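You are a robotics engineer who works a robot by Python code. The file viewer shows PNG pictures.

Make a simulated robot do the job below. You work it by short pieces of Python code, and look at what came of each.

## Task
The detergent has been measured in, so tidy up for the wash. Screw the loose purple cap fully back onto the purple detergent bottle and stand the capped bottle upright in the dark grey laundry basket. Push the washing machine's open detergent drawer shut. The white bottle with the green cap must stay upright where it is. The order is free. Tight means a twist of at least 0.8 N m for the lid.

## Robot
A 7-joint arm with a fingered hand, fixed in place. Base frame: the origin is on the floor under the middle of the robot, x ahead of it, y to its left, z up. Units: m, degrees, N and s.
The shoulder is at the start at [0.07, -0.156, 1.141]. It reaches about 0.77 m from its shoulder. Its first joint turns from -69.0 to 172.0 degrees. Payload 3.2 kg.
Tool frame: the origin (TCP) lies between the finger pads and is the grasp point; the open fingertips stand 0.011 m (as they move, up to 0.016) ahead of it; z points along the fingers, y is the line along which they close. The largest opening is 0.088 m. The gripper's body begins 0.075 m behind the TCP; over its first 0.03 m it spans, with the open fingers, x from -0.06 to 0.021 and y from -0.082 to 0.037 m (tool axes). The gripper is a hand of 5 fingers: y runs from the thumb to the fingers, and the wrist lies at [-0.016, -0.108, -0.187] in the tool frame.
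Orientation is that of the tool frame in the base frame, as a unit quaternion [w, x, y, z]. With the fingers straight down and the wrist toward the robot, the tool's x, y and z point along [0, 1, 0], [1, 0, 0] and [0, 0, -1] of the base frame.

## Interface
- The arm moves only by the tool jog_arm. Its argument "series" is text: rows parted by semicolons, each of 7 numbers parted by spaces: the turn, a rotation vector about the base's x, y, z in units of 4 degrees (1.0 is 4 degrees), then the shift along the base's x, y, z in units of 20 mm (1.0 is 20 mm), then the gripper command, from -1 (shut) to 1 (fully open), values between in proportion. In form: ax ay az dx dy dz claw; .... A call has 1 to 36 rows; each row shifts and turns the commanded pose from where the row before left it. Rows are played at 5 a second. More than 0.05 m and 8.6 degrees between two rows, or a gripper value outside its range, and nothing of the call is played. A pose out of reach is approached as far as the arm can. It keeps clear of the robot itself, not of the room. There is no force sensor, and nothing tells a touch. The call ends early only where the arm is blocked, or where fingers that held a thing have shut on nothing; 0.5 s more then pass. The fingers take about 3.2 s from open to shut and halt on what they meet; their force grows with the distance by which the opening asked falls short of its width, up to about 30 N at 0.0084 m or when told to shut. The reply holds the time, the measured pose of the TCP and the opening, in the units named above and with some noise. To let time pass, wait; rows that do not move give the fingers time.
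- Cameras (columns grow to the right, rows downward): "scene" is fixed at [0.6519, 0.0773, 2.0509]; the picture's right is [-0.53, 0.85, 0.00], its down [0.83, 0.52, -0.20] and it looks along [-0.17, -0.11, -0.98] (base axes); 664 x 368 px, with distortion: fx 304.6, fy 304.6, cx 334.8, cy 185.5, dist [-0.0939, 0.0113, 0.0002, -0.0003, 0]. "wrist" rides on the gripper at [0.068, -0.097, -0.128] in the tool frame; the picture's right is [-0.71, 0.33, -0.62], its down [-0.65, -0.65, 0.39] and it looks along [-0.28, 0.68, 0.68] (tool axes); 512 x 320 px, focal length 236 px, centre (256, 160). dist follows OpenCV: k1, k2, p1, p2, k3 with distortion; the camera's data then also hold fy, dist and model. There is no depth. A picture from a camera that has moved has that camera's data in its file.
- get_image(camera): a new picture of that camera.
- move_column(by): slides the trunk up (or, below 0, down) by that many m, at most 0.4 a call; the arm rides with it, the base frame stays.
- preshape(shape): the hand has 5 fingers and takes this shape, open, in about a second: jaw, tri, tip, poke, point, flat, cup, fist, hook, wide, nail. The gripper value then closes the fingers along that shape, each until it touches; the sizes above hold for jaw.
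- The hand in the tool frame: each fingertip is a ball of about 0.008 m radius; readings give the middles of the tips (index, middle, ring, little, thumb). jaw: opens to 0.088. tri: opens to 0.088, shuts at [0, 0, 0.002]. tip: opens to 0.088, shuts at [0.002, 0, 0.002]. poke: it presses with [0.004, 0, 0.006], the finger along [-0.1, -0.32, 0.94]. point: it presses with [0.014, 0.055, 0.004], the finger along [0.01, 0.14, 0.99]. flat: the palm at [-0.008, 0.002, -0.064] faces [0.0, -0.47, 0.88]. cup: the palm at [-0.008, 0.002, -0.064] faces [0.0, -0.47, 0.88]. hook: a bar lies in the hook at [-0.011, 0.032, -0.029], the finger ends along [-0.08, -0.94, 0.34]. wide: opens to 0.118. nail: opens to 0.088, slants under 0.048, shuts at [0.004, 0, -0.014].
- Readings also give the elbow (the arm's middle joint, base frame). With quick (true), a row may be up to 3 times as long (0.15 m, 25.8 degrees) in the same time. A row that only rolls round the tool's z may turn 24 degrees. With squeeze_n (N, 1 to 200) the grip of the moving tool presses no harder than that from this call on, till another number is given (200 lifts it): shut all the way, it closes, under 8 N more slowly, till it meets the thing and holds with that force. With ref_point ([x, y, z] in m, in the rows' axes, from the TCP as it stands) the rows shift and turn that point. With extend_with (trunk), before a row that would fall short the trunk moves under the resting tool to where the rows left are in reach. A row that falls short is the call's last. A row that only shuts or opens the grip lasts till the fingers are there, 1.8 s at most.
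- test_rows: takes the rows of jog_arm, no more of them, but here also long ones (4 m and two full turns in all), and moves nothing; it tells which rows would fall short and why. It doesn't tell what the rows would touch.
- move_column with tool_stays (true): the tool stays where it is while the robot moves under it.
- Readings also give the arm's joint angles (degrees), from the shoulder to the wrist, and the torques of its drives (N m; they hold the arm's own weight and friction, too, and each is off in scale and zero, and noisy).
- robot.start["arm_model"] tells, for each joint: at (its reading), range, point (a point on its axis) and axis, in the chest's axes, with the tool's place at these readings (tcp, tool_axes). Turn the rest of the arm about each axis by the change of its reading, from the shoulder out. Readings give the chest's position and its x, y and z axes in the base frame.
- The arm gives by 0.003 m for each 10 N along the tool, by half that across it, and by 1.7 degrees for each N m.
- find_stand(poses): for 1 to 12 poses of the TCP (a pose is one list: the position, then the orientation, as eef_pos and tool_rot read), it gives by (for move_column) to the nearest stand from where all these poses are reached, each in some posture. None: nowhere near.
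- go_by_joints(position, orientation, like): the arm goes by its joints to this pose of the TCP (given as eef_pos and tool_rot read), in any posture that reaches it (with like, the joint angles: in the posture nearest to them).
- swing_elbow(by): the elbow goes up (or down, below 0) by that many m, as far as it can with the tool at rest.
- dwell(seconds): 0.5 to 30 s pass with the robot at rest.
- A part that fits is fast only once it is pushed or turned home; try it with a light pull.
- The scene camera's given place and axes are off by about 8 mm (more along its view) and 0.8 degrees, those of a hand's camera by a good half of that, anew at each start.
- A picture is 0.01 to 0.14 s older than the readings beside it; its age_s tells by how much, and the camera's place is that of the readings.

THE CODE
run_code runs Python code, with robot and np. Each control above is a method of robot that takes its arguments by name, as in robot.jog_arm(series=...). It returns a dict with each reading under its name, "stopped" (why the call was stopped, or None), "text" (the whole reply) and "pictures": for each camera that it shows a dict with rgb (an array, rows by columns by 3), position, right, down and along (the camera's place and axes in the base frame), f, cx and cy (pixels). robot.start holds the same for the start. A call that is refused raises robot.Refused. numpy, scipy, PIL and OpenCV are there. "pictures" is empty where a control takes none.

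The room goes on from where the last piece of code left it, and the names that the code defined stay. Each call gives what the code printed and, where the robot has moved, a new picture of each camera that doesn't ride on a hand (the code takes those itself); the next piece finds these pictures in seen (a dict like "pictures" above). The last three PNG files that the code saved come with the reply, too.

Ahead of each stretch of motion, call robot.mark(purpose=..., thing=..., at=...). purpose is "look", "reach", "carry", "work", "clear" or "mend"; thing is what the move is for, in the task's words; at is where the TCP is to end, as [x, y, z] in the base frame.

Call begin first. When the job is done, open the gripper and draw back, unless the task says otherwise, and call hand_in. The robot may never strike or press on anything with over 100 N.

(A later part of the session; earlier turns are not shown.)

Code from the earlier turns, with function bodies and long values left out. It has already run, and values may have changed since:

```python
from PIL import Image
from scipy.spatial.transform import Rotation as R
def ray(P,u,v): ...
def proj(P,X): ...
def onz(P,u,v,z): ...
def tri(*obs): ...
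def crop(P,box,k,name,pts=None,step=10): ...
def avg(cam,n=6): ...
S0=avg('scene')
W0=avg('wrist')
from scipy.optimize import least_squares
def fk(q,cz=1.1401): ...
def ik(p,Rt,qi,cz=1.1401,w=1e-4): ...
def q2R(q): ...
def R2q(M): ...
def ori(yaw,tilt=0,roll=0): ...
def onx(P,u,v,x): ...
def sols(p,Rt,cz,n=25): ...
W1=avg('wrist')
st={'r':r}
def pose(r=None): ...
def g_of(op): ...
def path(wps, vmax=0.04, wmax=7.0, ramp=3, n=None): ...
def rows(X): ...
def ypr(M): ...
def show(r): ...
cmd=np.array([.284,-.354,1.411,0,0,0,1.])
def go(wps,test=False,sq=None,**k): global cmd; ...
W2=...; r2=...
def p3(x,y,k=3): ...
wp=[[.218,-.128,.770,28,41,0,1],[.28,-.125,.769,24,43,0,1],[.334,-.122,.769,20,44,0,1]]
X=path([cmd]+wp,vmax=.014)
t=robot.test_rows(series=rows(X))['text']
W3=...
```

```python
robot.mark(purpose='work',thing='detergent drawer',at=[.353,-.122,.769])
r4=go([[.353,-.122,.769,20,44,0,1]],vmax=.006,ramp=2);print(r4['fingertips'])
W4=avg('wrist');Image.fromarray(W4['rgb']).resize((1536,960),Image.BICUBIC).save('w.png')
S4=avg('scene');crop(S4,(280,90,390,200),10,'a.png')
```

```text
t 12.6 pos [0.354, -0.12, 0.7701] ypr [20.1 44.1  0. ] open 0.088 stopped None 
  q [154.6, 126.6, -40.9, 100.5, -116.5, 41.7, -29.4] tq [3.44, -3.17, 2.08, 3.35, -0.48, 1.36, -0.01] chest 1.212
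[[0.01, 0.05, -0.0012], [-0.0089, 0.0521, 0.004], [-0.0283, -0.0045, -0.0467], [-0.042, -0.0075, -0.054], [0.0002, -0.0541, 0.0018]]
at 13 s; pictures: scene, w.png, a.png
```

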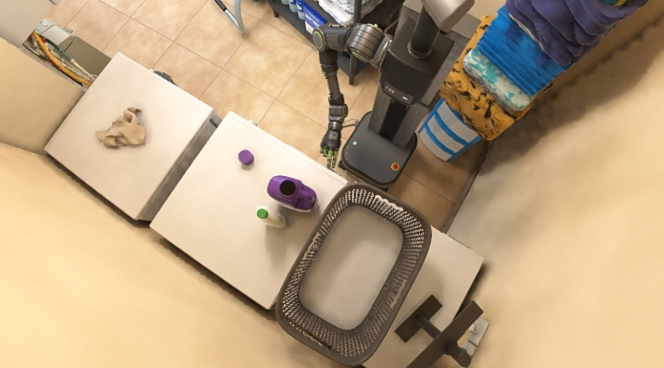

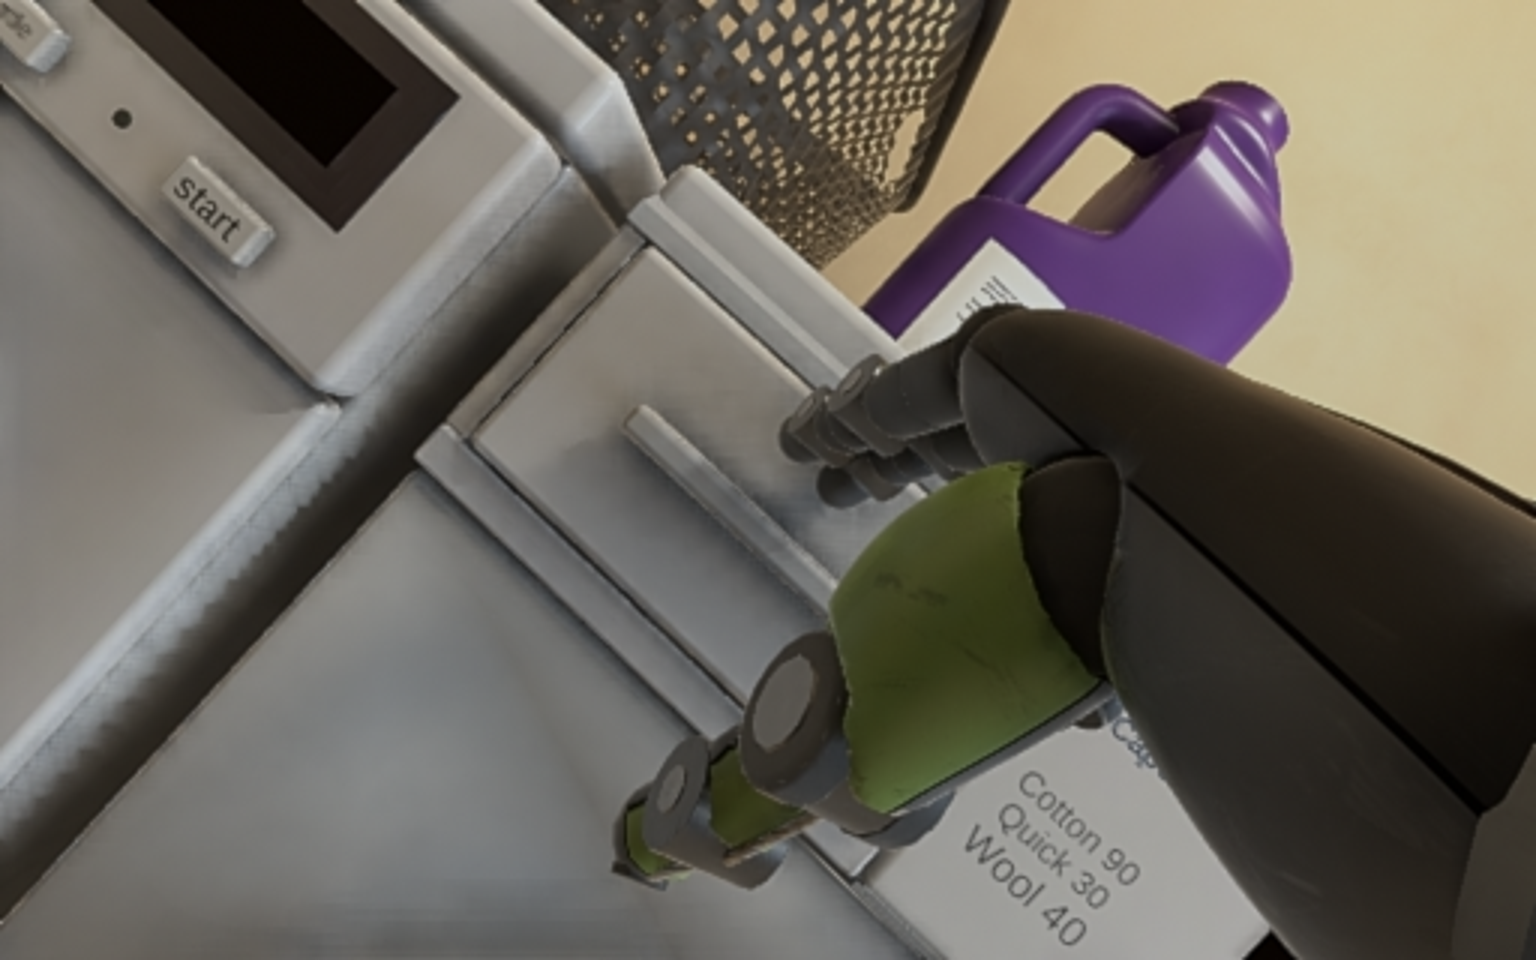

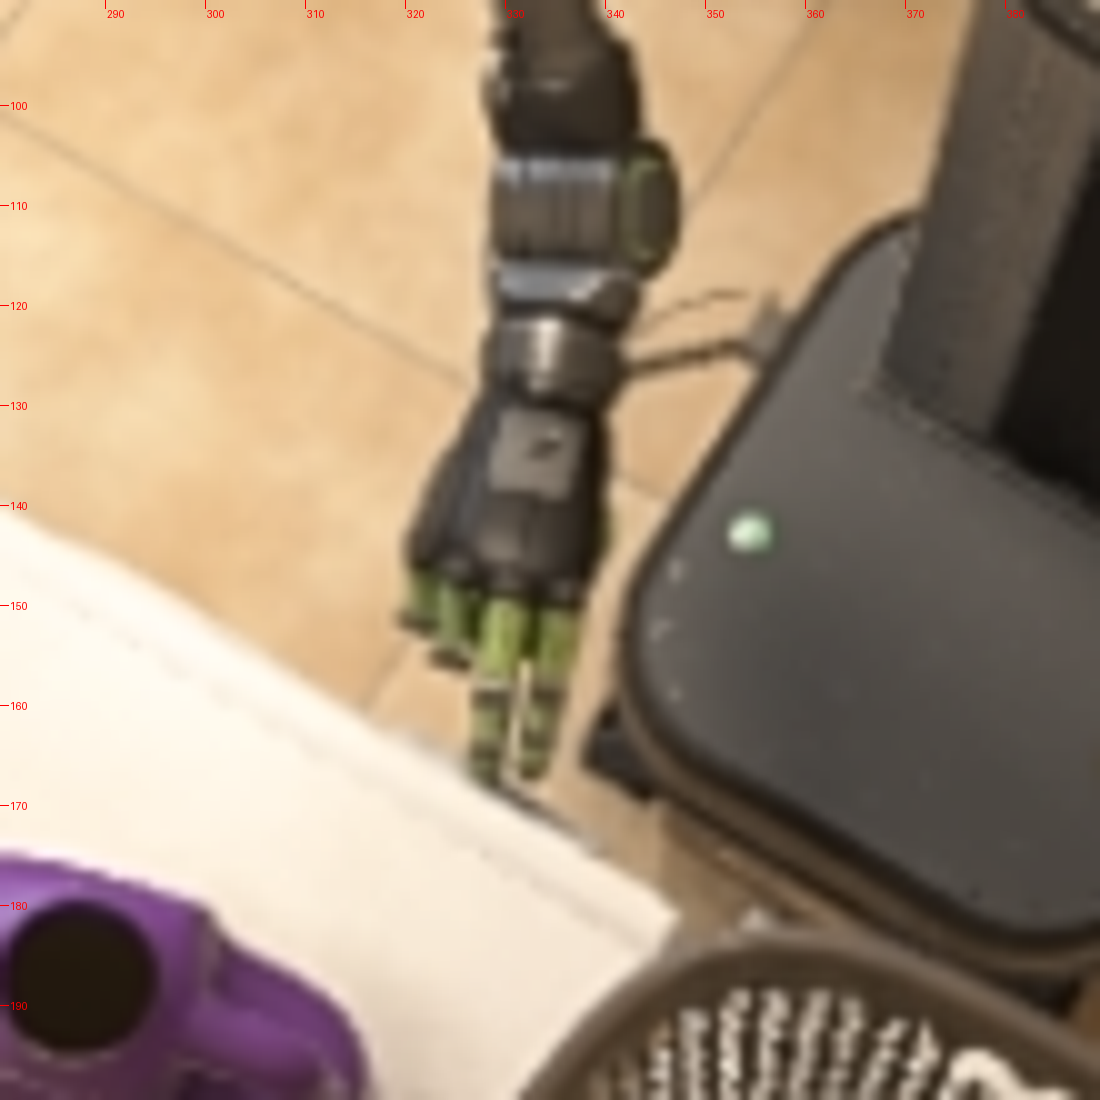

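```python
robot.mark(purpose='work',thing='detergent drawer',at=[.358,-.122,.769])
r5=go([[.358,-.122,.769,20,44,0,1]],vmax=.003,ramp=1);print(r5['fingertips'])
W5=avg('wrist');Image.fromarray(W5['rgb']).resize((1536,960),Image.BICUBIC).save('w.png')
```

```text
t 13.3 pos [0.3553, -0.1193, 0.7718] ypr [20.3 44.6 -0. ] open 0.0872 stopped None 
  q [155.1, 126.5, -40.9, 100.3, -116.6, 41.6, -29.1] tq [4.9, -3.47, 3.32, 3.1, -0.07, 1.69, 0.1] chest 1.2131
[[0.01, 0.05, -0.0012], [-0.0079, 0.0497, 0.0031], [-0.0283, -0.0045, -0.0467], [-0.042, -0.0075, -0.054], [0.0002, -0.0541, 0.0018]]
at 13 s; pictures: scene, w.png
```

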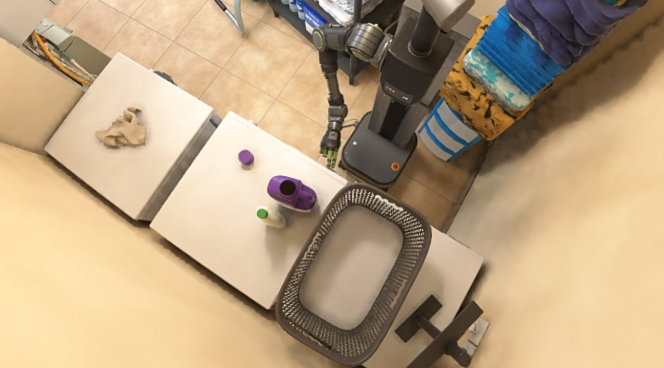

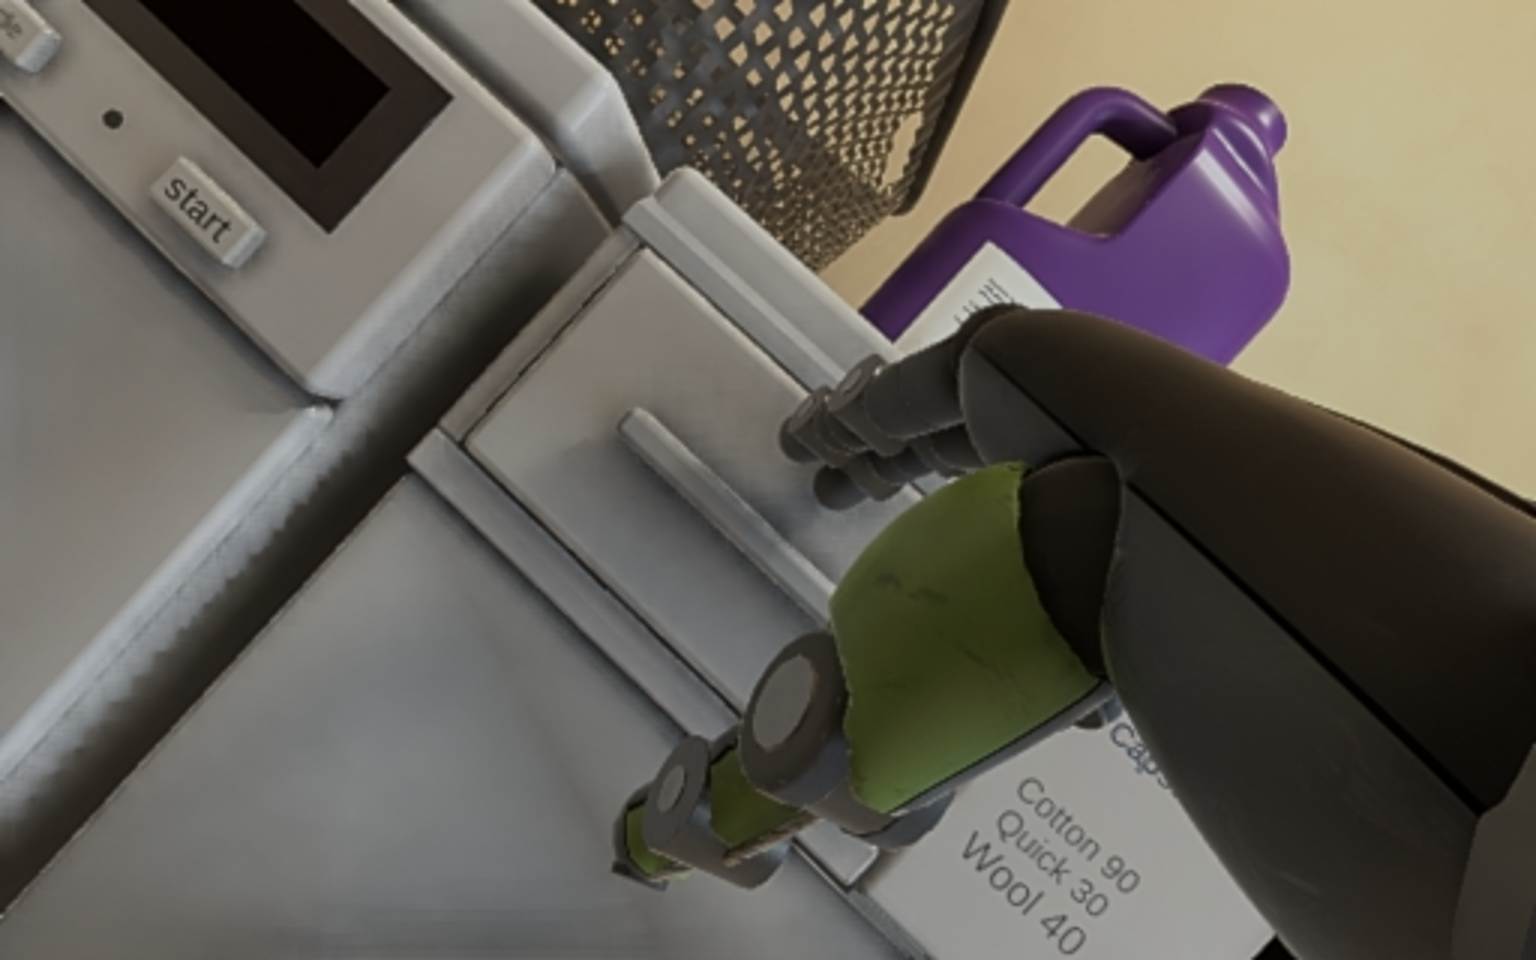

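```python
crop(W1,(0,50,210,250),6,'a.png');crop(W3,(270,20,430,130),9,'b.png');crop(W4,(270,20,440,130),9,'c.png')
```

```text
at 13 s; pictures: a.png, b.png, c.png
```

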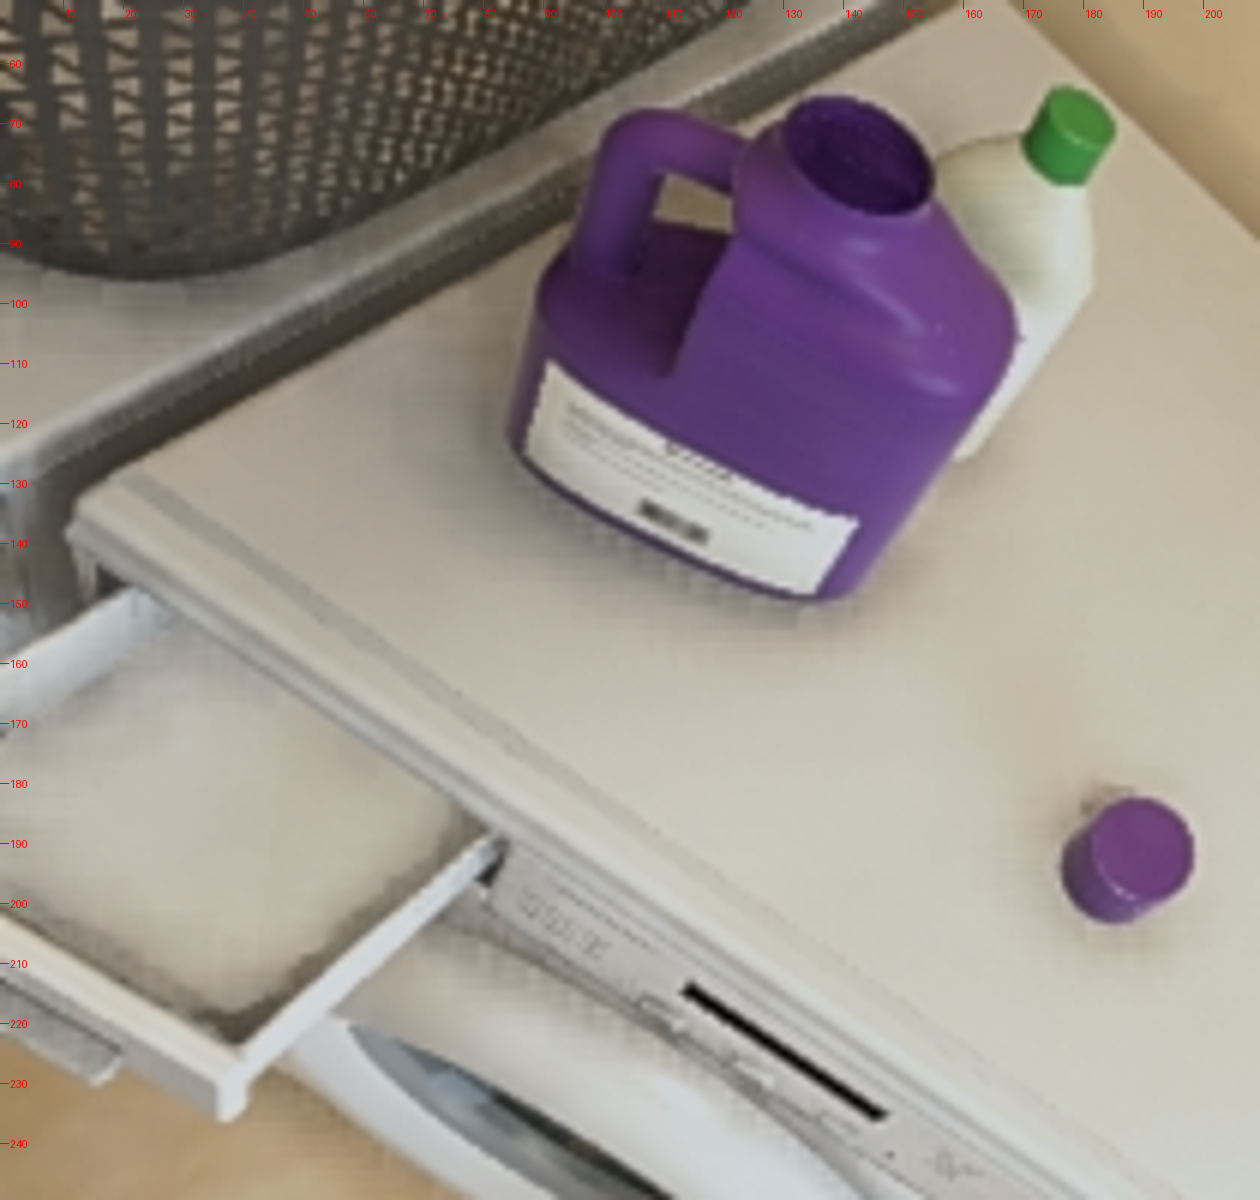

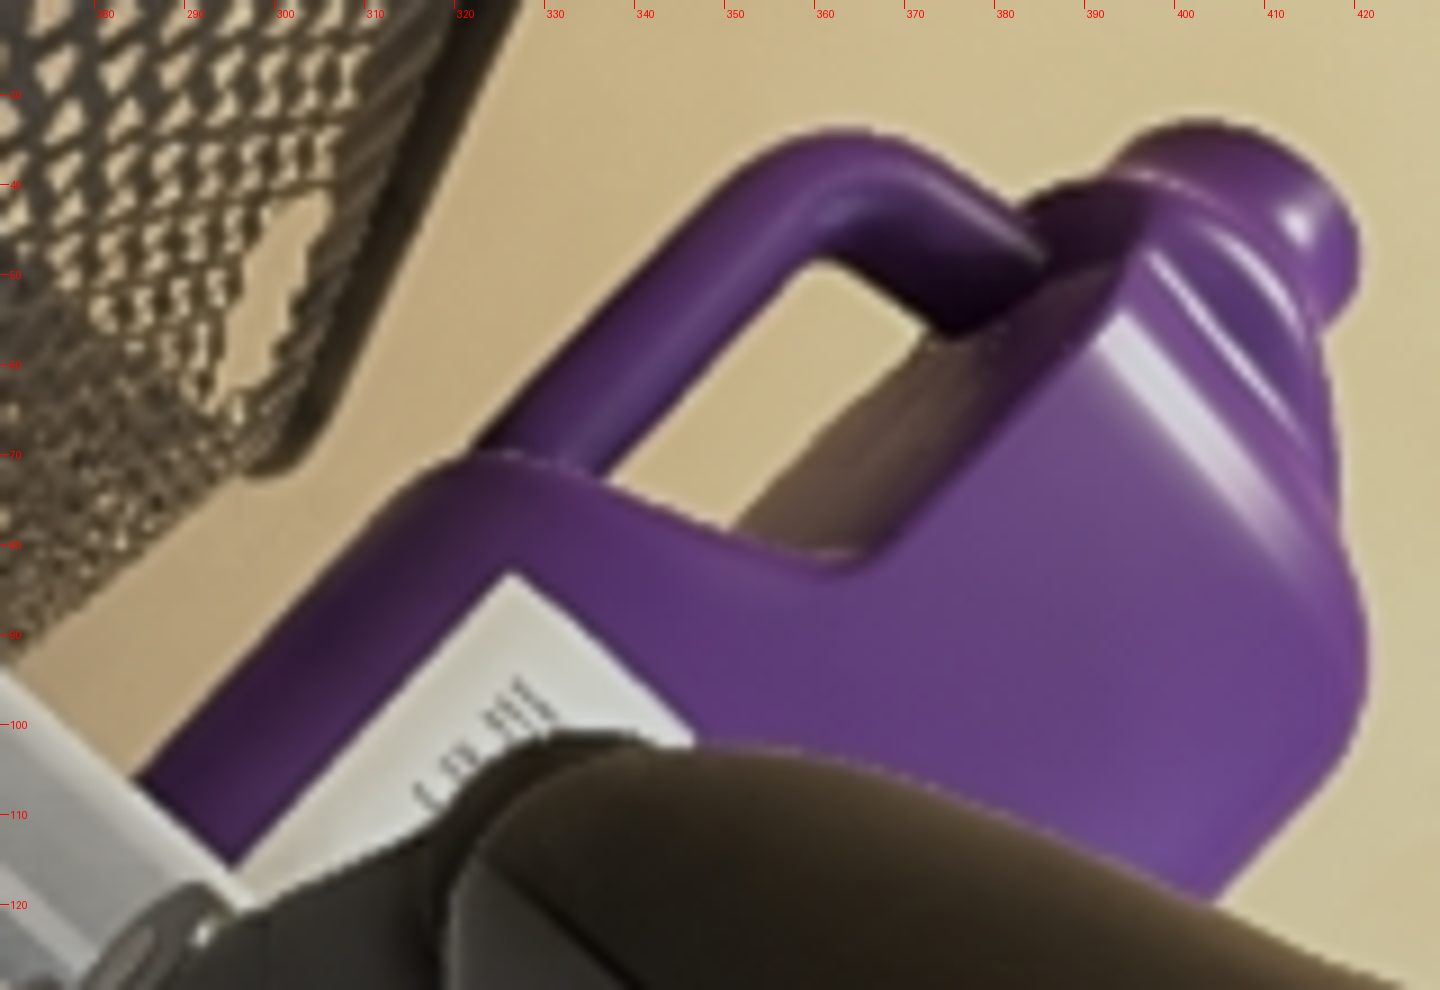

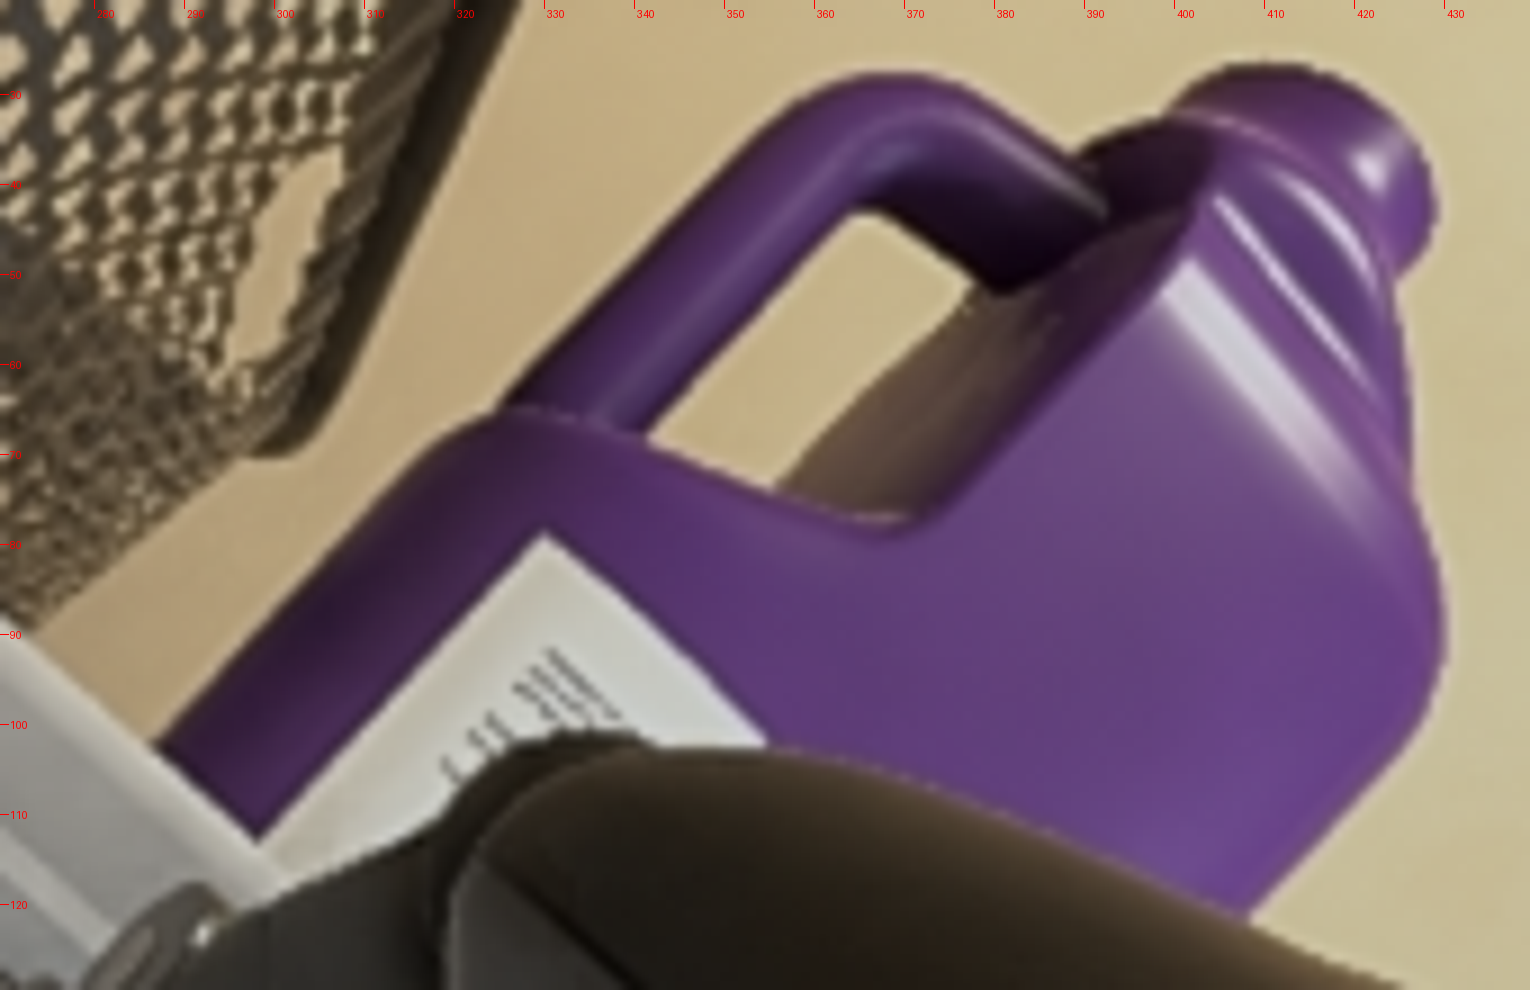

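```python
def c2(box,k,pts): return [(box[0]+x/k-.5,box[1]+y/k-.5) for x,y in pts]
def corr(P,e):
    M=np.c_[P['right'],P['down'],P['along']];Q=dict(P)
    Q['position']=np.array(P['position'])+M@e[:3];M=M@R.from_rotvec(e[3:6]).as_matrix()
    Q['right'],Q['down'],Q['along']=M.T;return Q
V={'S':S0,'W0':W0,'W1':W1,'W2':W2,'W3':W3,'W4':W4}
OBS={
 'label':{'W0':c2((80,30),7,[(115,434)])[0],'W1':c2((0,50),6,[(549,360)])[0],'W3':c2((270,20),9,[(511,570)])[0],'W4':c2((270,20),9,[(545,531)])[0]},
 'labelTR':{'W0':c2((80,30),7,[(506,652)])[0],'W1':c2((0,50),6,[(859,520)])[0]},
 'labelBR':{'W0':c2((80,30),7,[(439,756)])[0],'W1':c2((0,50),6,[(814,594)])[0]},
 'labelBL':{'W0':c2((80,30),7,[(76,564)])[0],'W1':c2((0,50),6,[(522,452)])[0]},
 'dispTL':{'W2':p3(1102,808),'W0':(120.3,206.3),'W1':c2((0,50),6,[(690,981)])[0]},
 'dispBL':{'W2':p3(1062,848),'W0':(118.6,209),'W1':c2((0,50),6,[(680,993)])[0],'W3':p3(1191,931)},
 'green':{'S':(261.2,213.3),'W0':(191.8,48.8),'W1':c2((0,50),6,[(1078,116)])[0]},
 'drTR':{'S':(325.2,135.6),'W0':(35.7,223),'W1':c2((0,50),6,[(220,1082)])[0]},
 'drTL':{'S':(360.5,155),'W2':p3(648,337)},
 'wBL':{'S':(268.8,309),'W0':(171.5,33.5),'W1':p3(495,143)},
 'dd1':{'W2':p3(635,323),'W3':p3(488,127),'W4':p3(461,97)},
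 'dd2':{'W2':p3(572,395),'W3':p3(376,252),'W4':p3(337,232)},
}
CIR={'mouth':{'S':c2((280,90),10,[(0,0)])[:0]+c2((220,125),9,[(609,495),(682,563),(609,632),(538,563),(660,515),(558,612)]),
  'W1':c2((120,55),20,[(370,216),(520,246),(630,328),(700,430),(716,510),(660,595),(560,620),(420,590),(290,505),(222,400),(225,290)]),
  'W0':c2((130,30),20,[(370,232),(560,300),(700,440),(752,570),(700,655),(600,680),(420,620),(280,500),(218,370),(245,280)]),
  'W2':c2((370,70),20,[(400,260),(520,295),(630,380),(705,470)]),
  'W3':c2((270,20),9,[(1160,128),(1210,119),(1290,149),(1345,205),(1360,260)]),
  'W4':c2((270,20),9,[(1220,73),(1280,62),(1360,90),(1420,150),(1437,210)])},
 'cap':{'S':c2((220,125),9,[(223,222),(164,281),(181,240),(182,325),(264,238)]),
  'W0':c2((80,30),7,[(842,1013),(890,1034),(914,1085),(890,1127),(850,1137),(806,1114),(790,1070),(806,1028)]),
  'W1':c2((0,50),6,[(1138,797),(1176,814),(1194,855),(1178,888),(1145,901),(1108,886),(1092,848),(1105,812)])}}
def tipw(r,i):
    p,M=pose(r);return p+M@np.array(r['fingertips'][i])
KN=[('S',tipw(r2,1),c2((280,90),10,[(659,431)])[0],.6),('S',tipw(r2,0),c2((280,90),10,[(708,418)])[0],.6),
    ('S',tipw(r4,0),c2((280,90),10,[(532,761)])[0],.6),('S',tipw(robot.start,4),c2((230,0),14,[(706,372)])[0],1.),('S',tipw(robot.start,0),c2((230,0),14,[(438,772)])[0],1.)]
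def ba():
    pn=list(OBS);cn=list(CIR);vn=[v for v in V if v!='S']
    x0=np.r_[np.zeros(12+6*len(vn)),np.concatenate([tri(*[(V[v],*uv) for v,uv in OBS[n].items()])[0] for n in pn]),np.concatenate([CI0[n] for n in cn])]
    def un(x):
        C={'S':corr(V['S'],x[:6])}
        for i,v in enumerate(vn):C[v]=corr(V[v],x[6:12]+x[12+6*i:18+6*i])
        o=12+6*len(vn);return C,dict(zip(pn,x[o:o+3*len(pn)].reshape(-1,3))),dict(zip(cn,x[o+3*len(pn):].reshape(-1,4)))
    def f(x):
        C,Pp,Cc=un(x)
        res=[x[:3]/[.006,.006,.01],x[3:6]/np.radians(.7),x[6:9]/[.003,.003,.004],x[9:12]/np.radians(.4),(x[12:12+6*len(vn)].reshape(-1,6)/np.r_[[.0006]*3,[np.radians(.08)]*3]).ravel()]
        for n in pn:
            for v,uv in OBS[n].items():res.append((proj(C[v],Pp[n])[0]-uv)/.5)
        for v,X,uv,s in KN:res.append((proj(C[v],X)[0]-uv)/s)
        for n in cn:
            c=Cc[n]
            for v,pts in CIR[n].items():
                for uv in pts:
                    Y=onz(C[v],*uv,c[2]);a=np.arctan2(Y[1]-c[1],Y[0]-c[0])
                    A=proj(C[v],[c[:3]+c[3]*np.array([np.cos(t),np.sin(t),0]) for t in(a-.01,a+.01)]);d=A[1]-A[0];d/=np.linalg.norm(d);w_=np.array(uv)-A[0]
                    res.append([(d[0]*w_[1]-d[1]*w_[0])/.6])
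        return np.concatenate(res)
    s=least_squares(f,x0,x_scale=.01,loss='soft_l1',f_scale=2);C,Pp,Cc=un(s.x)
    sd=np.sqrt(np.diag(np.linalg.inv(s.jac.T@s.jac)))
    print('rms',np.sqrt(np.mean(s.fun**2)).round(2),'max',abs(s.fun).max().round(1),'scene',s.x[:3],np.degrees(s.x[3:6]),'wrist',s.x[6:9],np.degrees(s.x[9:12]),'sd',sd[6:9],np.degrees(sd[9:12]))
    for n in pn:print(n,Pp[n])
    for i,n in enumerate(cn):print(n,Cc[n],'sd',sd[len(sd)-4*(len(cn)-i):][:4])
    return s.x[:6],s.x[6:12],C,Pp,Cc
CI0={'mouth':[.57,-.137,1.11,.026],'cap':[.545,-.4,.89,.026]}
ES,EW,C,Pp,Cc=ba()
```

```text
rms 0.38 max 2.0 scene [ 0.0036  0.0003 -0.    ] [-0.8467 -0.0683  0.9963] wrist [0.0031 0.0021 0.0079] [-0.2893  0.0343  0.0232] sd [0.0023 0.0022 0.002 ] [0.24   0.1712 0.1813]
label [ 0.528  -0.0905  0.9448]
labelTR [ 0.5544 -0.2157  0.9527]
labelBR [ 0.5756 -0.2121  0.8392]
labelBL [ 0.525  -0.0919  0.8727]
dispTL [ 0.4051 -0.2933  0.8025]
dispBL [ 0.406  -0.2945  0.7754]
green [ 0.6934 -0.1714  1.0886]
drTR [ 0.2848 -0.194   0.8121]
drTL [ 0.2845 -0.0228  0.8179]
wBL [ 0.9964 -0.0107  0.8472]
dd1 [0.3942 0.0476 0.8118]
dd2 [0.3897 0.0442 0.7573]
mouth [ 0.5802 -0.1436  1.1028  0.0255] sd [0.0015 0.0019 0.0021 0.0003]
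cap [ 0.5473 -0.4115  0.8917  0.0267] sd [0.0021 0.0023 0.0043 0.0005]
at 13 s; pictures: none, as the robot has not moved
```

```python
import io,contextlib
def testlong(wps):
    X=np.array([cmd]+wps,float);return robot.test_rows(series=rows(X))['text'].split('\n')[0]
for ym,yc in[(20,20),(0,-20),(40,40),(60,60),(70,30),(-10,-45)]:
    base=[[.31,-.14,.79,20,42,0,1],[.31,-.23,.90,(20+ym)/2,25,0,1],[.40,-.34,.98,ym,8,0,1],[.53,-.41,.97,yc,0,0,1],[.547,-.411,.875,yc,0,0,1],[.55,-.36,1.1,(yc+80)/2,0,0,1],[.58,-.144,1.17,80,0,0,1],[.58,-.144,1.125,80,0,0,1]]
    print(ym,yc,testlong(base+[[.58,-.144,1.125,y,0,0,1] for y in range(70,-100,-10)]))
```

```text
20 20 would fall short: row 18, 19, 20, 21, 22, 23, 24, 25 (row 18: the arm would meet the robot's body; short by 0.0 m and 12.0 degrees; another posture of the arm reaches the last pose; with extend_with the robot looks for a place from which the rows are in reach)
0 -20 every row is in reach
40 40 would fall short: row 18, 19, 20, 21, 22, 23, 24, 25 (row 18: the arm would meet the robot's body; short by 0.0 m and 12.0 degrees; another posture of the arm reaches the last pose; with extend_with the robot looks for a place from which the rows are in reach)
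60 60 would fall short: row 5, 6, 17, 18, 19, 20, 21, 22, 23, 24, 25 (row 5: the arm is stretched; short by 0.084 m and 0.0 degrees; another posture of the arm reaches the last pose; with extend_with the robot looks for a place from which the rows are in reach)
70 30 would fall short: row 18, 19, 20, 21, 22, 23, 24, 25 (row 18: the arm would meet the robot's body; short by 0.001 m and 12.0 degrees; another posture of the arm reaches the last pose; with extend_with the robot looks for a place from which the rows are in reach)
-10 -45 would fall short: row 2, 3 (row 2: joint 4 at its end (1 is at the shoulder); short by 0.005 m and 1.0 degrees; another posture of the arm reaches the last pose; with extend_with the robot looks for a place from which the rows are in reach)
at 13 s; pictures: scene
```

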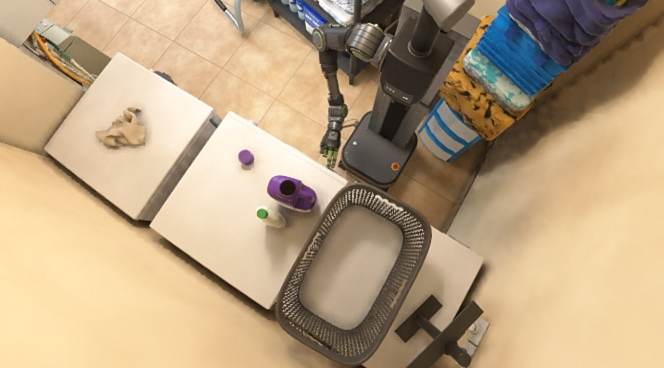

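```python
wp=[[.315,-.145,.795,18,41,0,1],[.32,-.24,.90,6,24,0,1],[.41,-.34,.975,-8,7,0,1],[.54,-.409,.945,-25,0,0,1]]
X=path([cmd]+wp,vmax=.035,wmax=6)
tail=[[.547,-.411,.875,-25,0,0,1],[.55,-.36,1.1,25,0,0,1],[.58,-.144,1.17,80,0,0,1],[.58,-.144,1.125,80,0,0,1]]+[[.58,-.144,1.125,y,0,0,1] for y in(40,0,-45,-90)]
t=robot.test_rows(series=rows(np.r_[X,tail]))['text'];print(len(X),t)
if t.startswith('every'):
    robot.mark(purpose='reach',thing='purple cap',at=wp[-1][:3])
    r6=go(wp,vmax=.035,wmax=6);print(r6['fingertips'])
    W6=avg('wrist');Image.fromarray(W6['rgb']).resize((1536,960),Image.BICUBIC).save('w.png')
    S6=avg('scene');crop(S6,(220,100,370,220),8,'a.png')
    print(testlong(tail))
```

```text
18 would fall short: row 8, 9 (row 8: joint 4 at its end (1 is at the shoulder); short by 0.034 m and 5.0 degrees; another posture of the arm reaches the last pose; with extend_with the robot looks for a place from which the rows are in reach)
fingertips at the last pose, as now bent (base frame): [[0.592, -0.192, 1.127], [0.574, -0.192, 1.123], [0.554, -0.138, 1.173], [0.54, -0.135, 1.179], [0.582, -0.089, 1.124]]
at 13 s; pictures: scene
```

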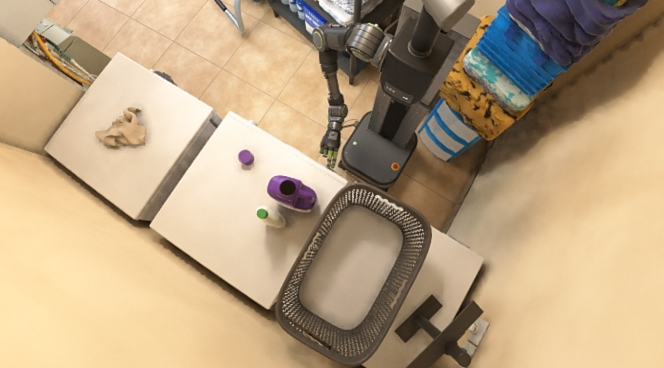

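```python
for wp in ([[.32,-.15,.795,18,43,0,1],[.335,-.26,.90,8,35,0,1],[.44,-.355,.965,-8,15,0,1],[.54,-.409,.945,-25,0,0,1]],
           [[.32,-.16,.795,18,43,0,1],[.335,-.29,.90,6,35,0,1],[.44,-.375,.96,-12,14,0,1],[.54,-.409,.945,-28,0,0,1]]):
    X=path([cmd]+wp,vmax=.035,wmax=6)
    t=robot.test_rows(series=rows(np.r_[X,tail]))['text'];print(len(X),t)
    if t.startswith('every'):break
for x in X:
    tp=x[:3]+np.array(r5['fingertips'])@ori(*x[3:6]).T;print(tp[1].round(3),tp[4].round(3))
ok=all(((x[:3]+np.array(r5['fingertips'])@ori(*x[3:6]).T)[:,0]<.385).__or__((x[:3]+np.array(r5['fingertips'])@ori(*x[3:6]).T)[:,2]>.89).all() for x in X[2:])
if t.startswith('every') and ok:
    robot.mark(purpose='reach',thing='purple cap',at=wp[-1][:3])
    r6=go(wp,vmax=.035,wmax=6);print(r6['fingertips'])
    W6=avg('wrist');Image.fromarray(W6['rgb']).resize((1536,960),Image.BICUBIC).save('w.png')
    S6=avg('scene');crop(S6,(220,100,370,220),8,'a.png')
    print(testlong(tail))
```

```text
18 every row is in reach
fingertips at the last pose, as now bent (base frame): [[0.591, -0.192, 1.127], [0.573, -0.192, 1.123], [0.553, -0.138, 1.173], [0.539, -0.135, 1.179], [0.581, -0.089, 1.124]]
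[ 0.396 -0.116  0.801] [ 0.323 -0.135  0.73 ]
[ 0.387 -0.121  0.805] [ 0.313 -0.139  0.734]
[ 0.369 -0.132  0.814] [ 0.295 -0.149  0.744]
[ 0.359 -0.154  0.834] [ 0.283 -0.17   0.765]
[ 0.362 -0.179  0.857] [ 0.284 -0.192  0.789]
[ 0.365 -0.204  0.88 ] [ 0.285 -0.215  0.814]
[ 0.37  -0.229  0.902] [ 0.288 -0.238  0.839]
[ 0.377 -0.256  0.922] [ 0.291 -0.261  0.863]
[ 0.389 -0.282  0.94 ] [ 0.3   -0.283  0.885]
[ 0.409 -0.306  0.954] [ 0.317 -0.302  0.906]
[ 0.433 -0.327  0.966] [ 0.338 -0.318  0.925]
[ 0.46  -0.348  0.974] [ 0.362 -0.333  0.94 ]
[ 0.486 -0.368  0.975] [ 0.387 -0.347  0.949]
[ 0.51  -0.388  0.971] [ 0.412 -0.359  0.952]
[ 0.534 -0.406  0.965] [ 0.437 -0.37   0.953]
[ 0.558 -0.423  0.956] [ 0.464 -0.379  0.951]
[ 0.574 -0.433  0.947] [ 0.482 -0.384  0.946]
[ 0.582 -0.437  0.942] [ 0.491 -0.386  0.943]
t 17.3 pos [0.5422, -0.4053, 0.9438] ypr [-25.2  -0.2  -0.1] open 0.0883 stopped None 
  q [135.1, 29.1, -16.0, 89.0, -37.1, -3.9, 26.8] tq [13.66, -5.03, 0.35, -3.71, 0.0, 1.03, 0.07] chest 1.2119
[[0.01, 0.05, -0.0012], [-0.0098, 0.0518, 0.004], [-0.0283, -0.0045, -0.0467], [-0.042, -0.0075, -0.054], [0.0002, -0.0541, 0.0018]]
every row is in reach
at 17 s; pictures: scene, w.png, a.png
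```

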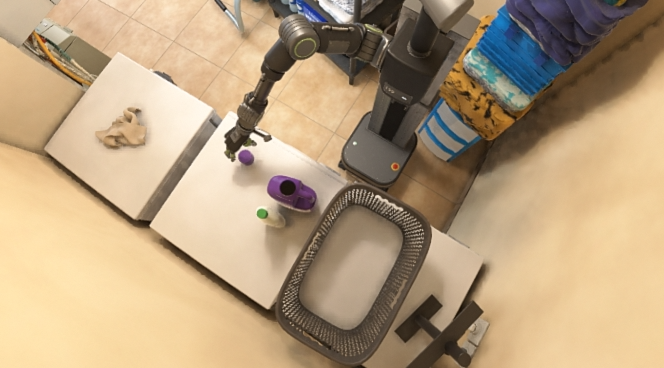

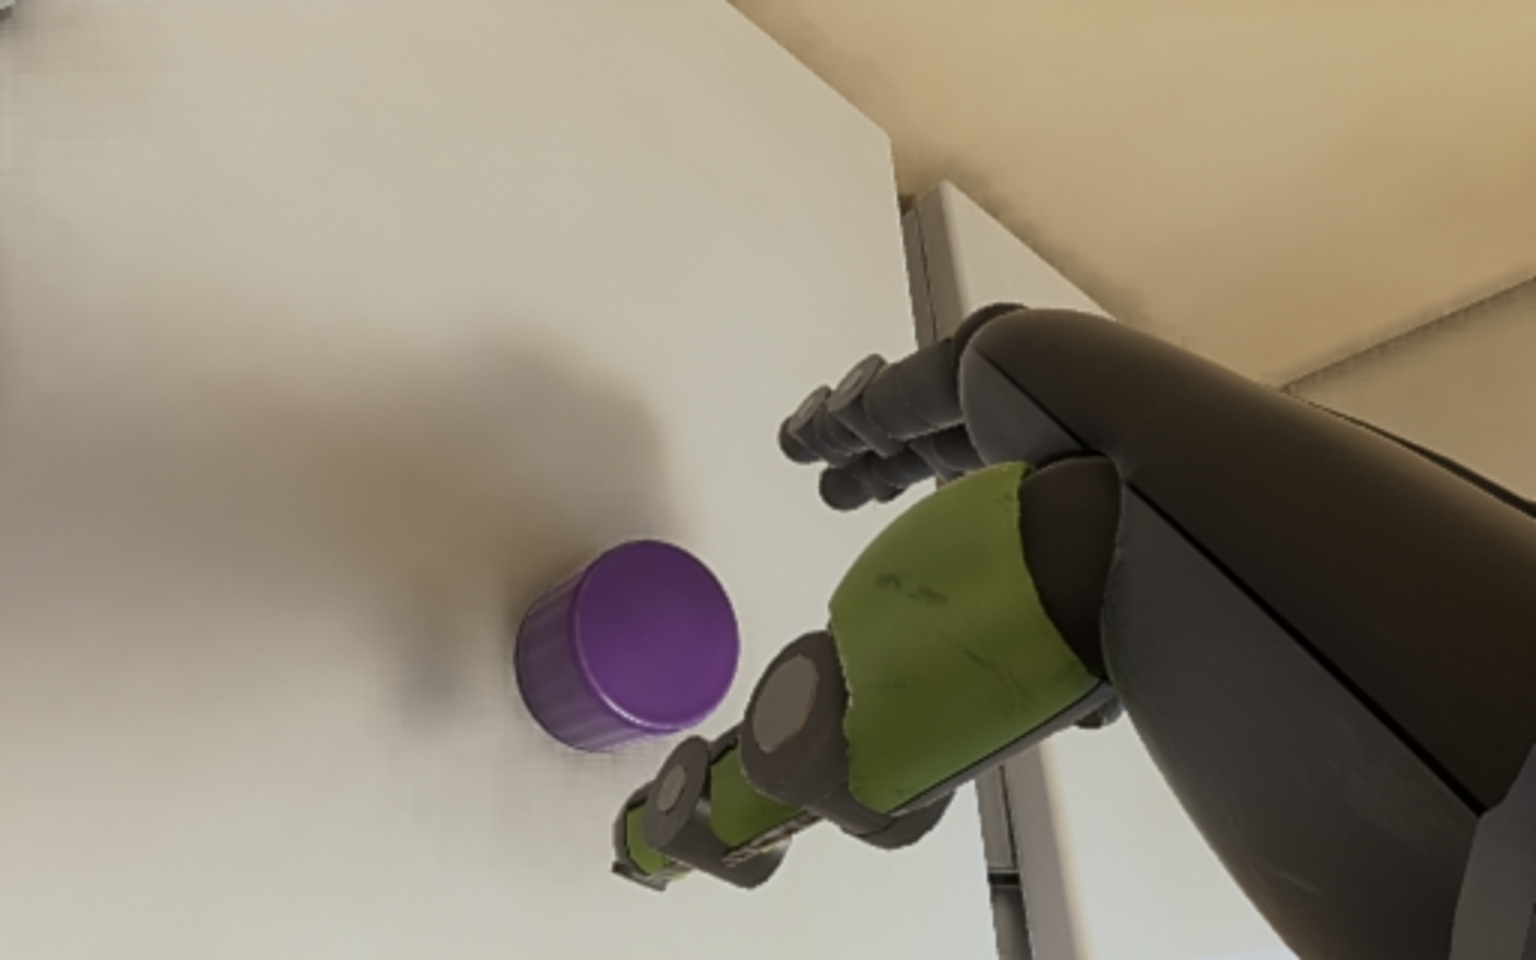

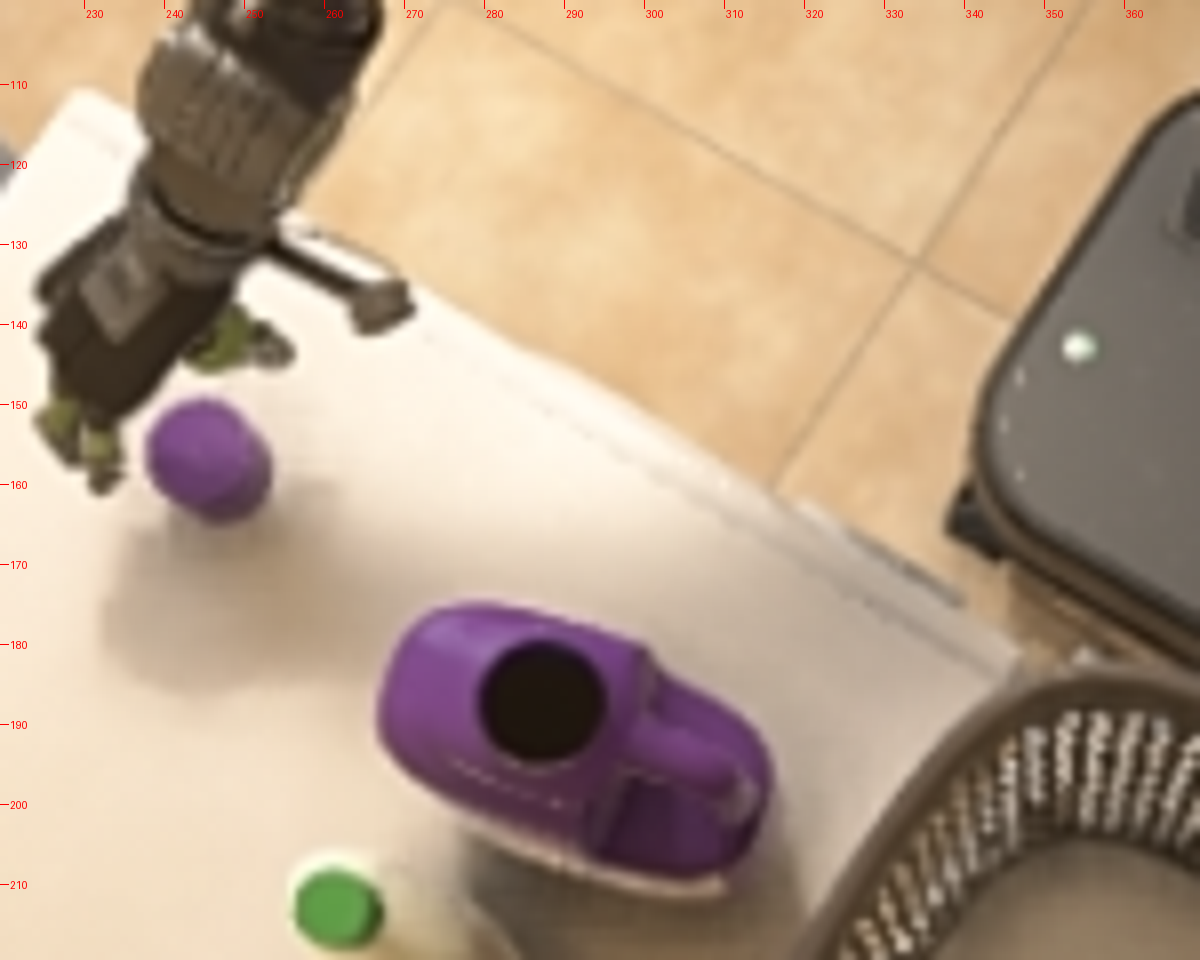

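```python
V['W6']=W6
CIR['cap']['W6']=[p3(*p) for p in[(650,540),(695,554),(727,592),(740,645),(730,688),(700,720),(660,733),(610,708),(580,660),(573,615),(590,568)]]
OBS['wBR']={'W6':p3(890,135),'S':(149,225)}
OBS['cBL']={'W6':p3(947,179),'S':(136.5,219.3)}
KN+= [('W6',tipw(r6,1),p3(844,486),1.5),('S',tipw(r6,4),c2((220,100),8,[(278,351)])[0],.7),('S',tipw(r6,0),c2((220,100),8,[(102,479)])[0],.7)]
ES,EW,C,Pp,Cc=ba()
c=Cc['cap']
def circ(c,r,n=40):t=np.linspace(0,2*np.pi,n,endpoint=False);return np.array(c[:3])+r*np.c_[np.cos(t),np.sin(t),0*t]
bot=[p3(*p) for p in[(514,655),(522,700),(550,735),(595,752),(525,615)]]
s=least_squares(lambda z:[np.linalg.norm(onz(C['W6'],*uv,z[0])[:2]-c[:2])-c[3] for uv in bot],[.85]);print('bottom z',s.x,s.fun)
crop(W6,(160,160,300,270),10,'a.png',pts=np.r_[proj(C['W6'],circ(c,c[3])),proj(C['W6'],circ([c[0],c[1],s.x[0]],c[3])),proj(C['W6'],tipw(r6,1))])
```

```text
rms 0.46 max 2.5 scene [ 0.0058  0.0022 -0.0014] [-0.8048 -0.1332  0.8891] wrist [0.0016 0.0025 0.01  ] [-0.0311  0.013   0.0478] sd [0.0013 0.0012 0.0016] [0.1576 0.1148 0.1615]
label [ 0.5294 -0.0885  0.9445]
labelTR [ 0.5561 -0.2135  0.9523]
labelBR [ 0.5773 -0.2097  0.8395]
labelBL [ 0.5265 -0.0899  0.8727]
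dispTL [ 0.4076 -0.2912  0.8017]
dispBL [ 0.4085 -0.2924  0.7746]
green [ 0.6942 -0.1693  1.0887]
drTR [ 0.2866 -0.1929  0.8155]
drTL [ 0.2845 -0.0218  0.8173]
wBL [ 0.9963 -0.0078  0.8495]
dd1 [0.3981 0.051  0.8115]
dd2 [0.3947 0.0484 0.7561]
wBR [ 0.9915 -0.6001  0.8528]
cBL [ 0.9999 -0.6696  0.8507]
mouth [ 0.5811 -0.1416  1.1024  0.0255] sd [0.0013 0.0013 0.0015 0.0003]
cap [ 0.5486 -0.4085  0.8933  0.027 ] sd [0.0011 0.0014 0.0027 0.0004]
bottom z [0.8525] [-0.0001 -0.0001 -0.0001  0.0005  0.0004]
at 17 s; pictures: a.png
```

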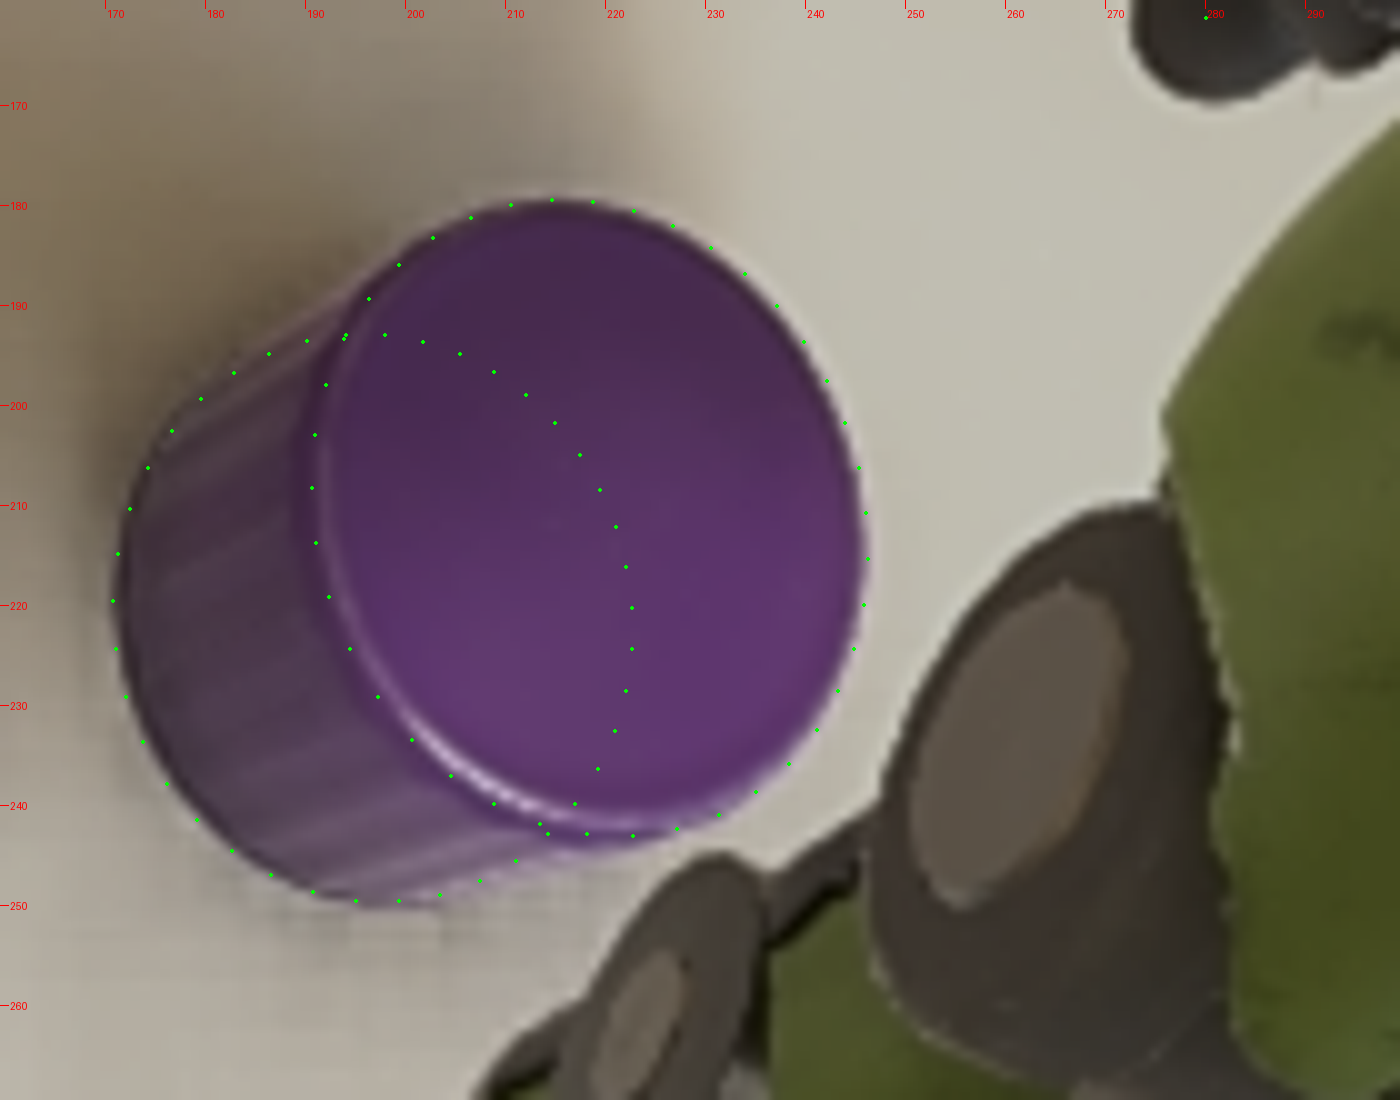

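```python
def sync(g=None):
    global cmd
    p,M=pose();cmd=np.r_[p,ypr(M),cmd[6] if g is None else g]
def play(X,sq=None):
    global cmd
    kw={} if sq is None else {'squeeze_n':sq}
    r=robot.jog_arm(series=rows(X),**kw);st['r']=r;cmd=X[-1].copy();show(r);print('  tips',r['fingertips'])
    if r['stopped']:print(r['text'])
    return r
def addg(X,g,n=1):
    e=X[-1].copy();e[6]=g;return np.r_[X,[e]*n]
sync()
robot.mark(purpose='reach',thing='purple cap',at=[.5483,-.4085,.877])
X=path([cmd,[.548,-.4083,.91,-25,0,0,g_of(.08)],[.5483,-.4085,.877,-25,0,0,g_of(.072)]],vmax=.018,ramp=2)
r7=play(X)
W7=avg('wrist');Q=corr(W7,EW)
crop(W7,(180,120,340,300),7,'a.png',pts=np.r_[proj(Q,circ(c,c[3])),proj(Q,circ([c[0],c[1],s.x[0]],c[3])),proj(Q,[tipw(r7,i) for i in(0,1,4)])])
```

```text
t 19.5 pos [0.5459, -0.411, 0.8808] ypr [-24.8   0.5   0.1] open 0.0731 stopped None 
  q [121.3, 30.5, -12.5, 81.6, -35.7, 2.4, 27.0] tq [14.97, -4.05, 0.03, -3.5, 0.12, 1.04, 0.02] chest 1.2119
  tips [[0.009, 0.0438, 0.0012], [-0.0092, 0.0436, 0.0042], [-0.028, -0.004, -0.0473], [-0.042, -0.0075, -0.054], [0.0, -0.0444, 0.0026]]
at 20 s; pictures: scene, a.png
```

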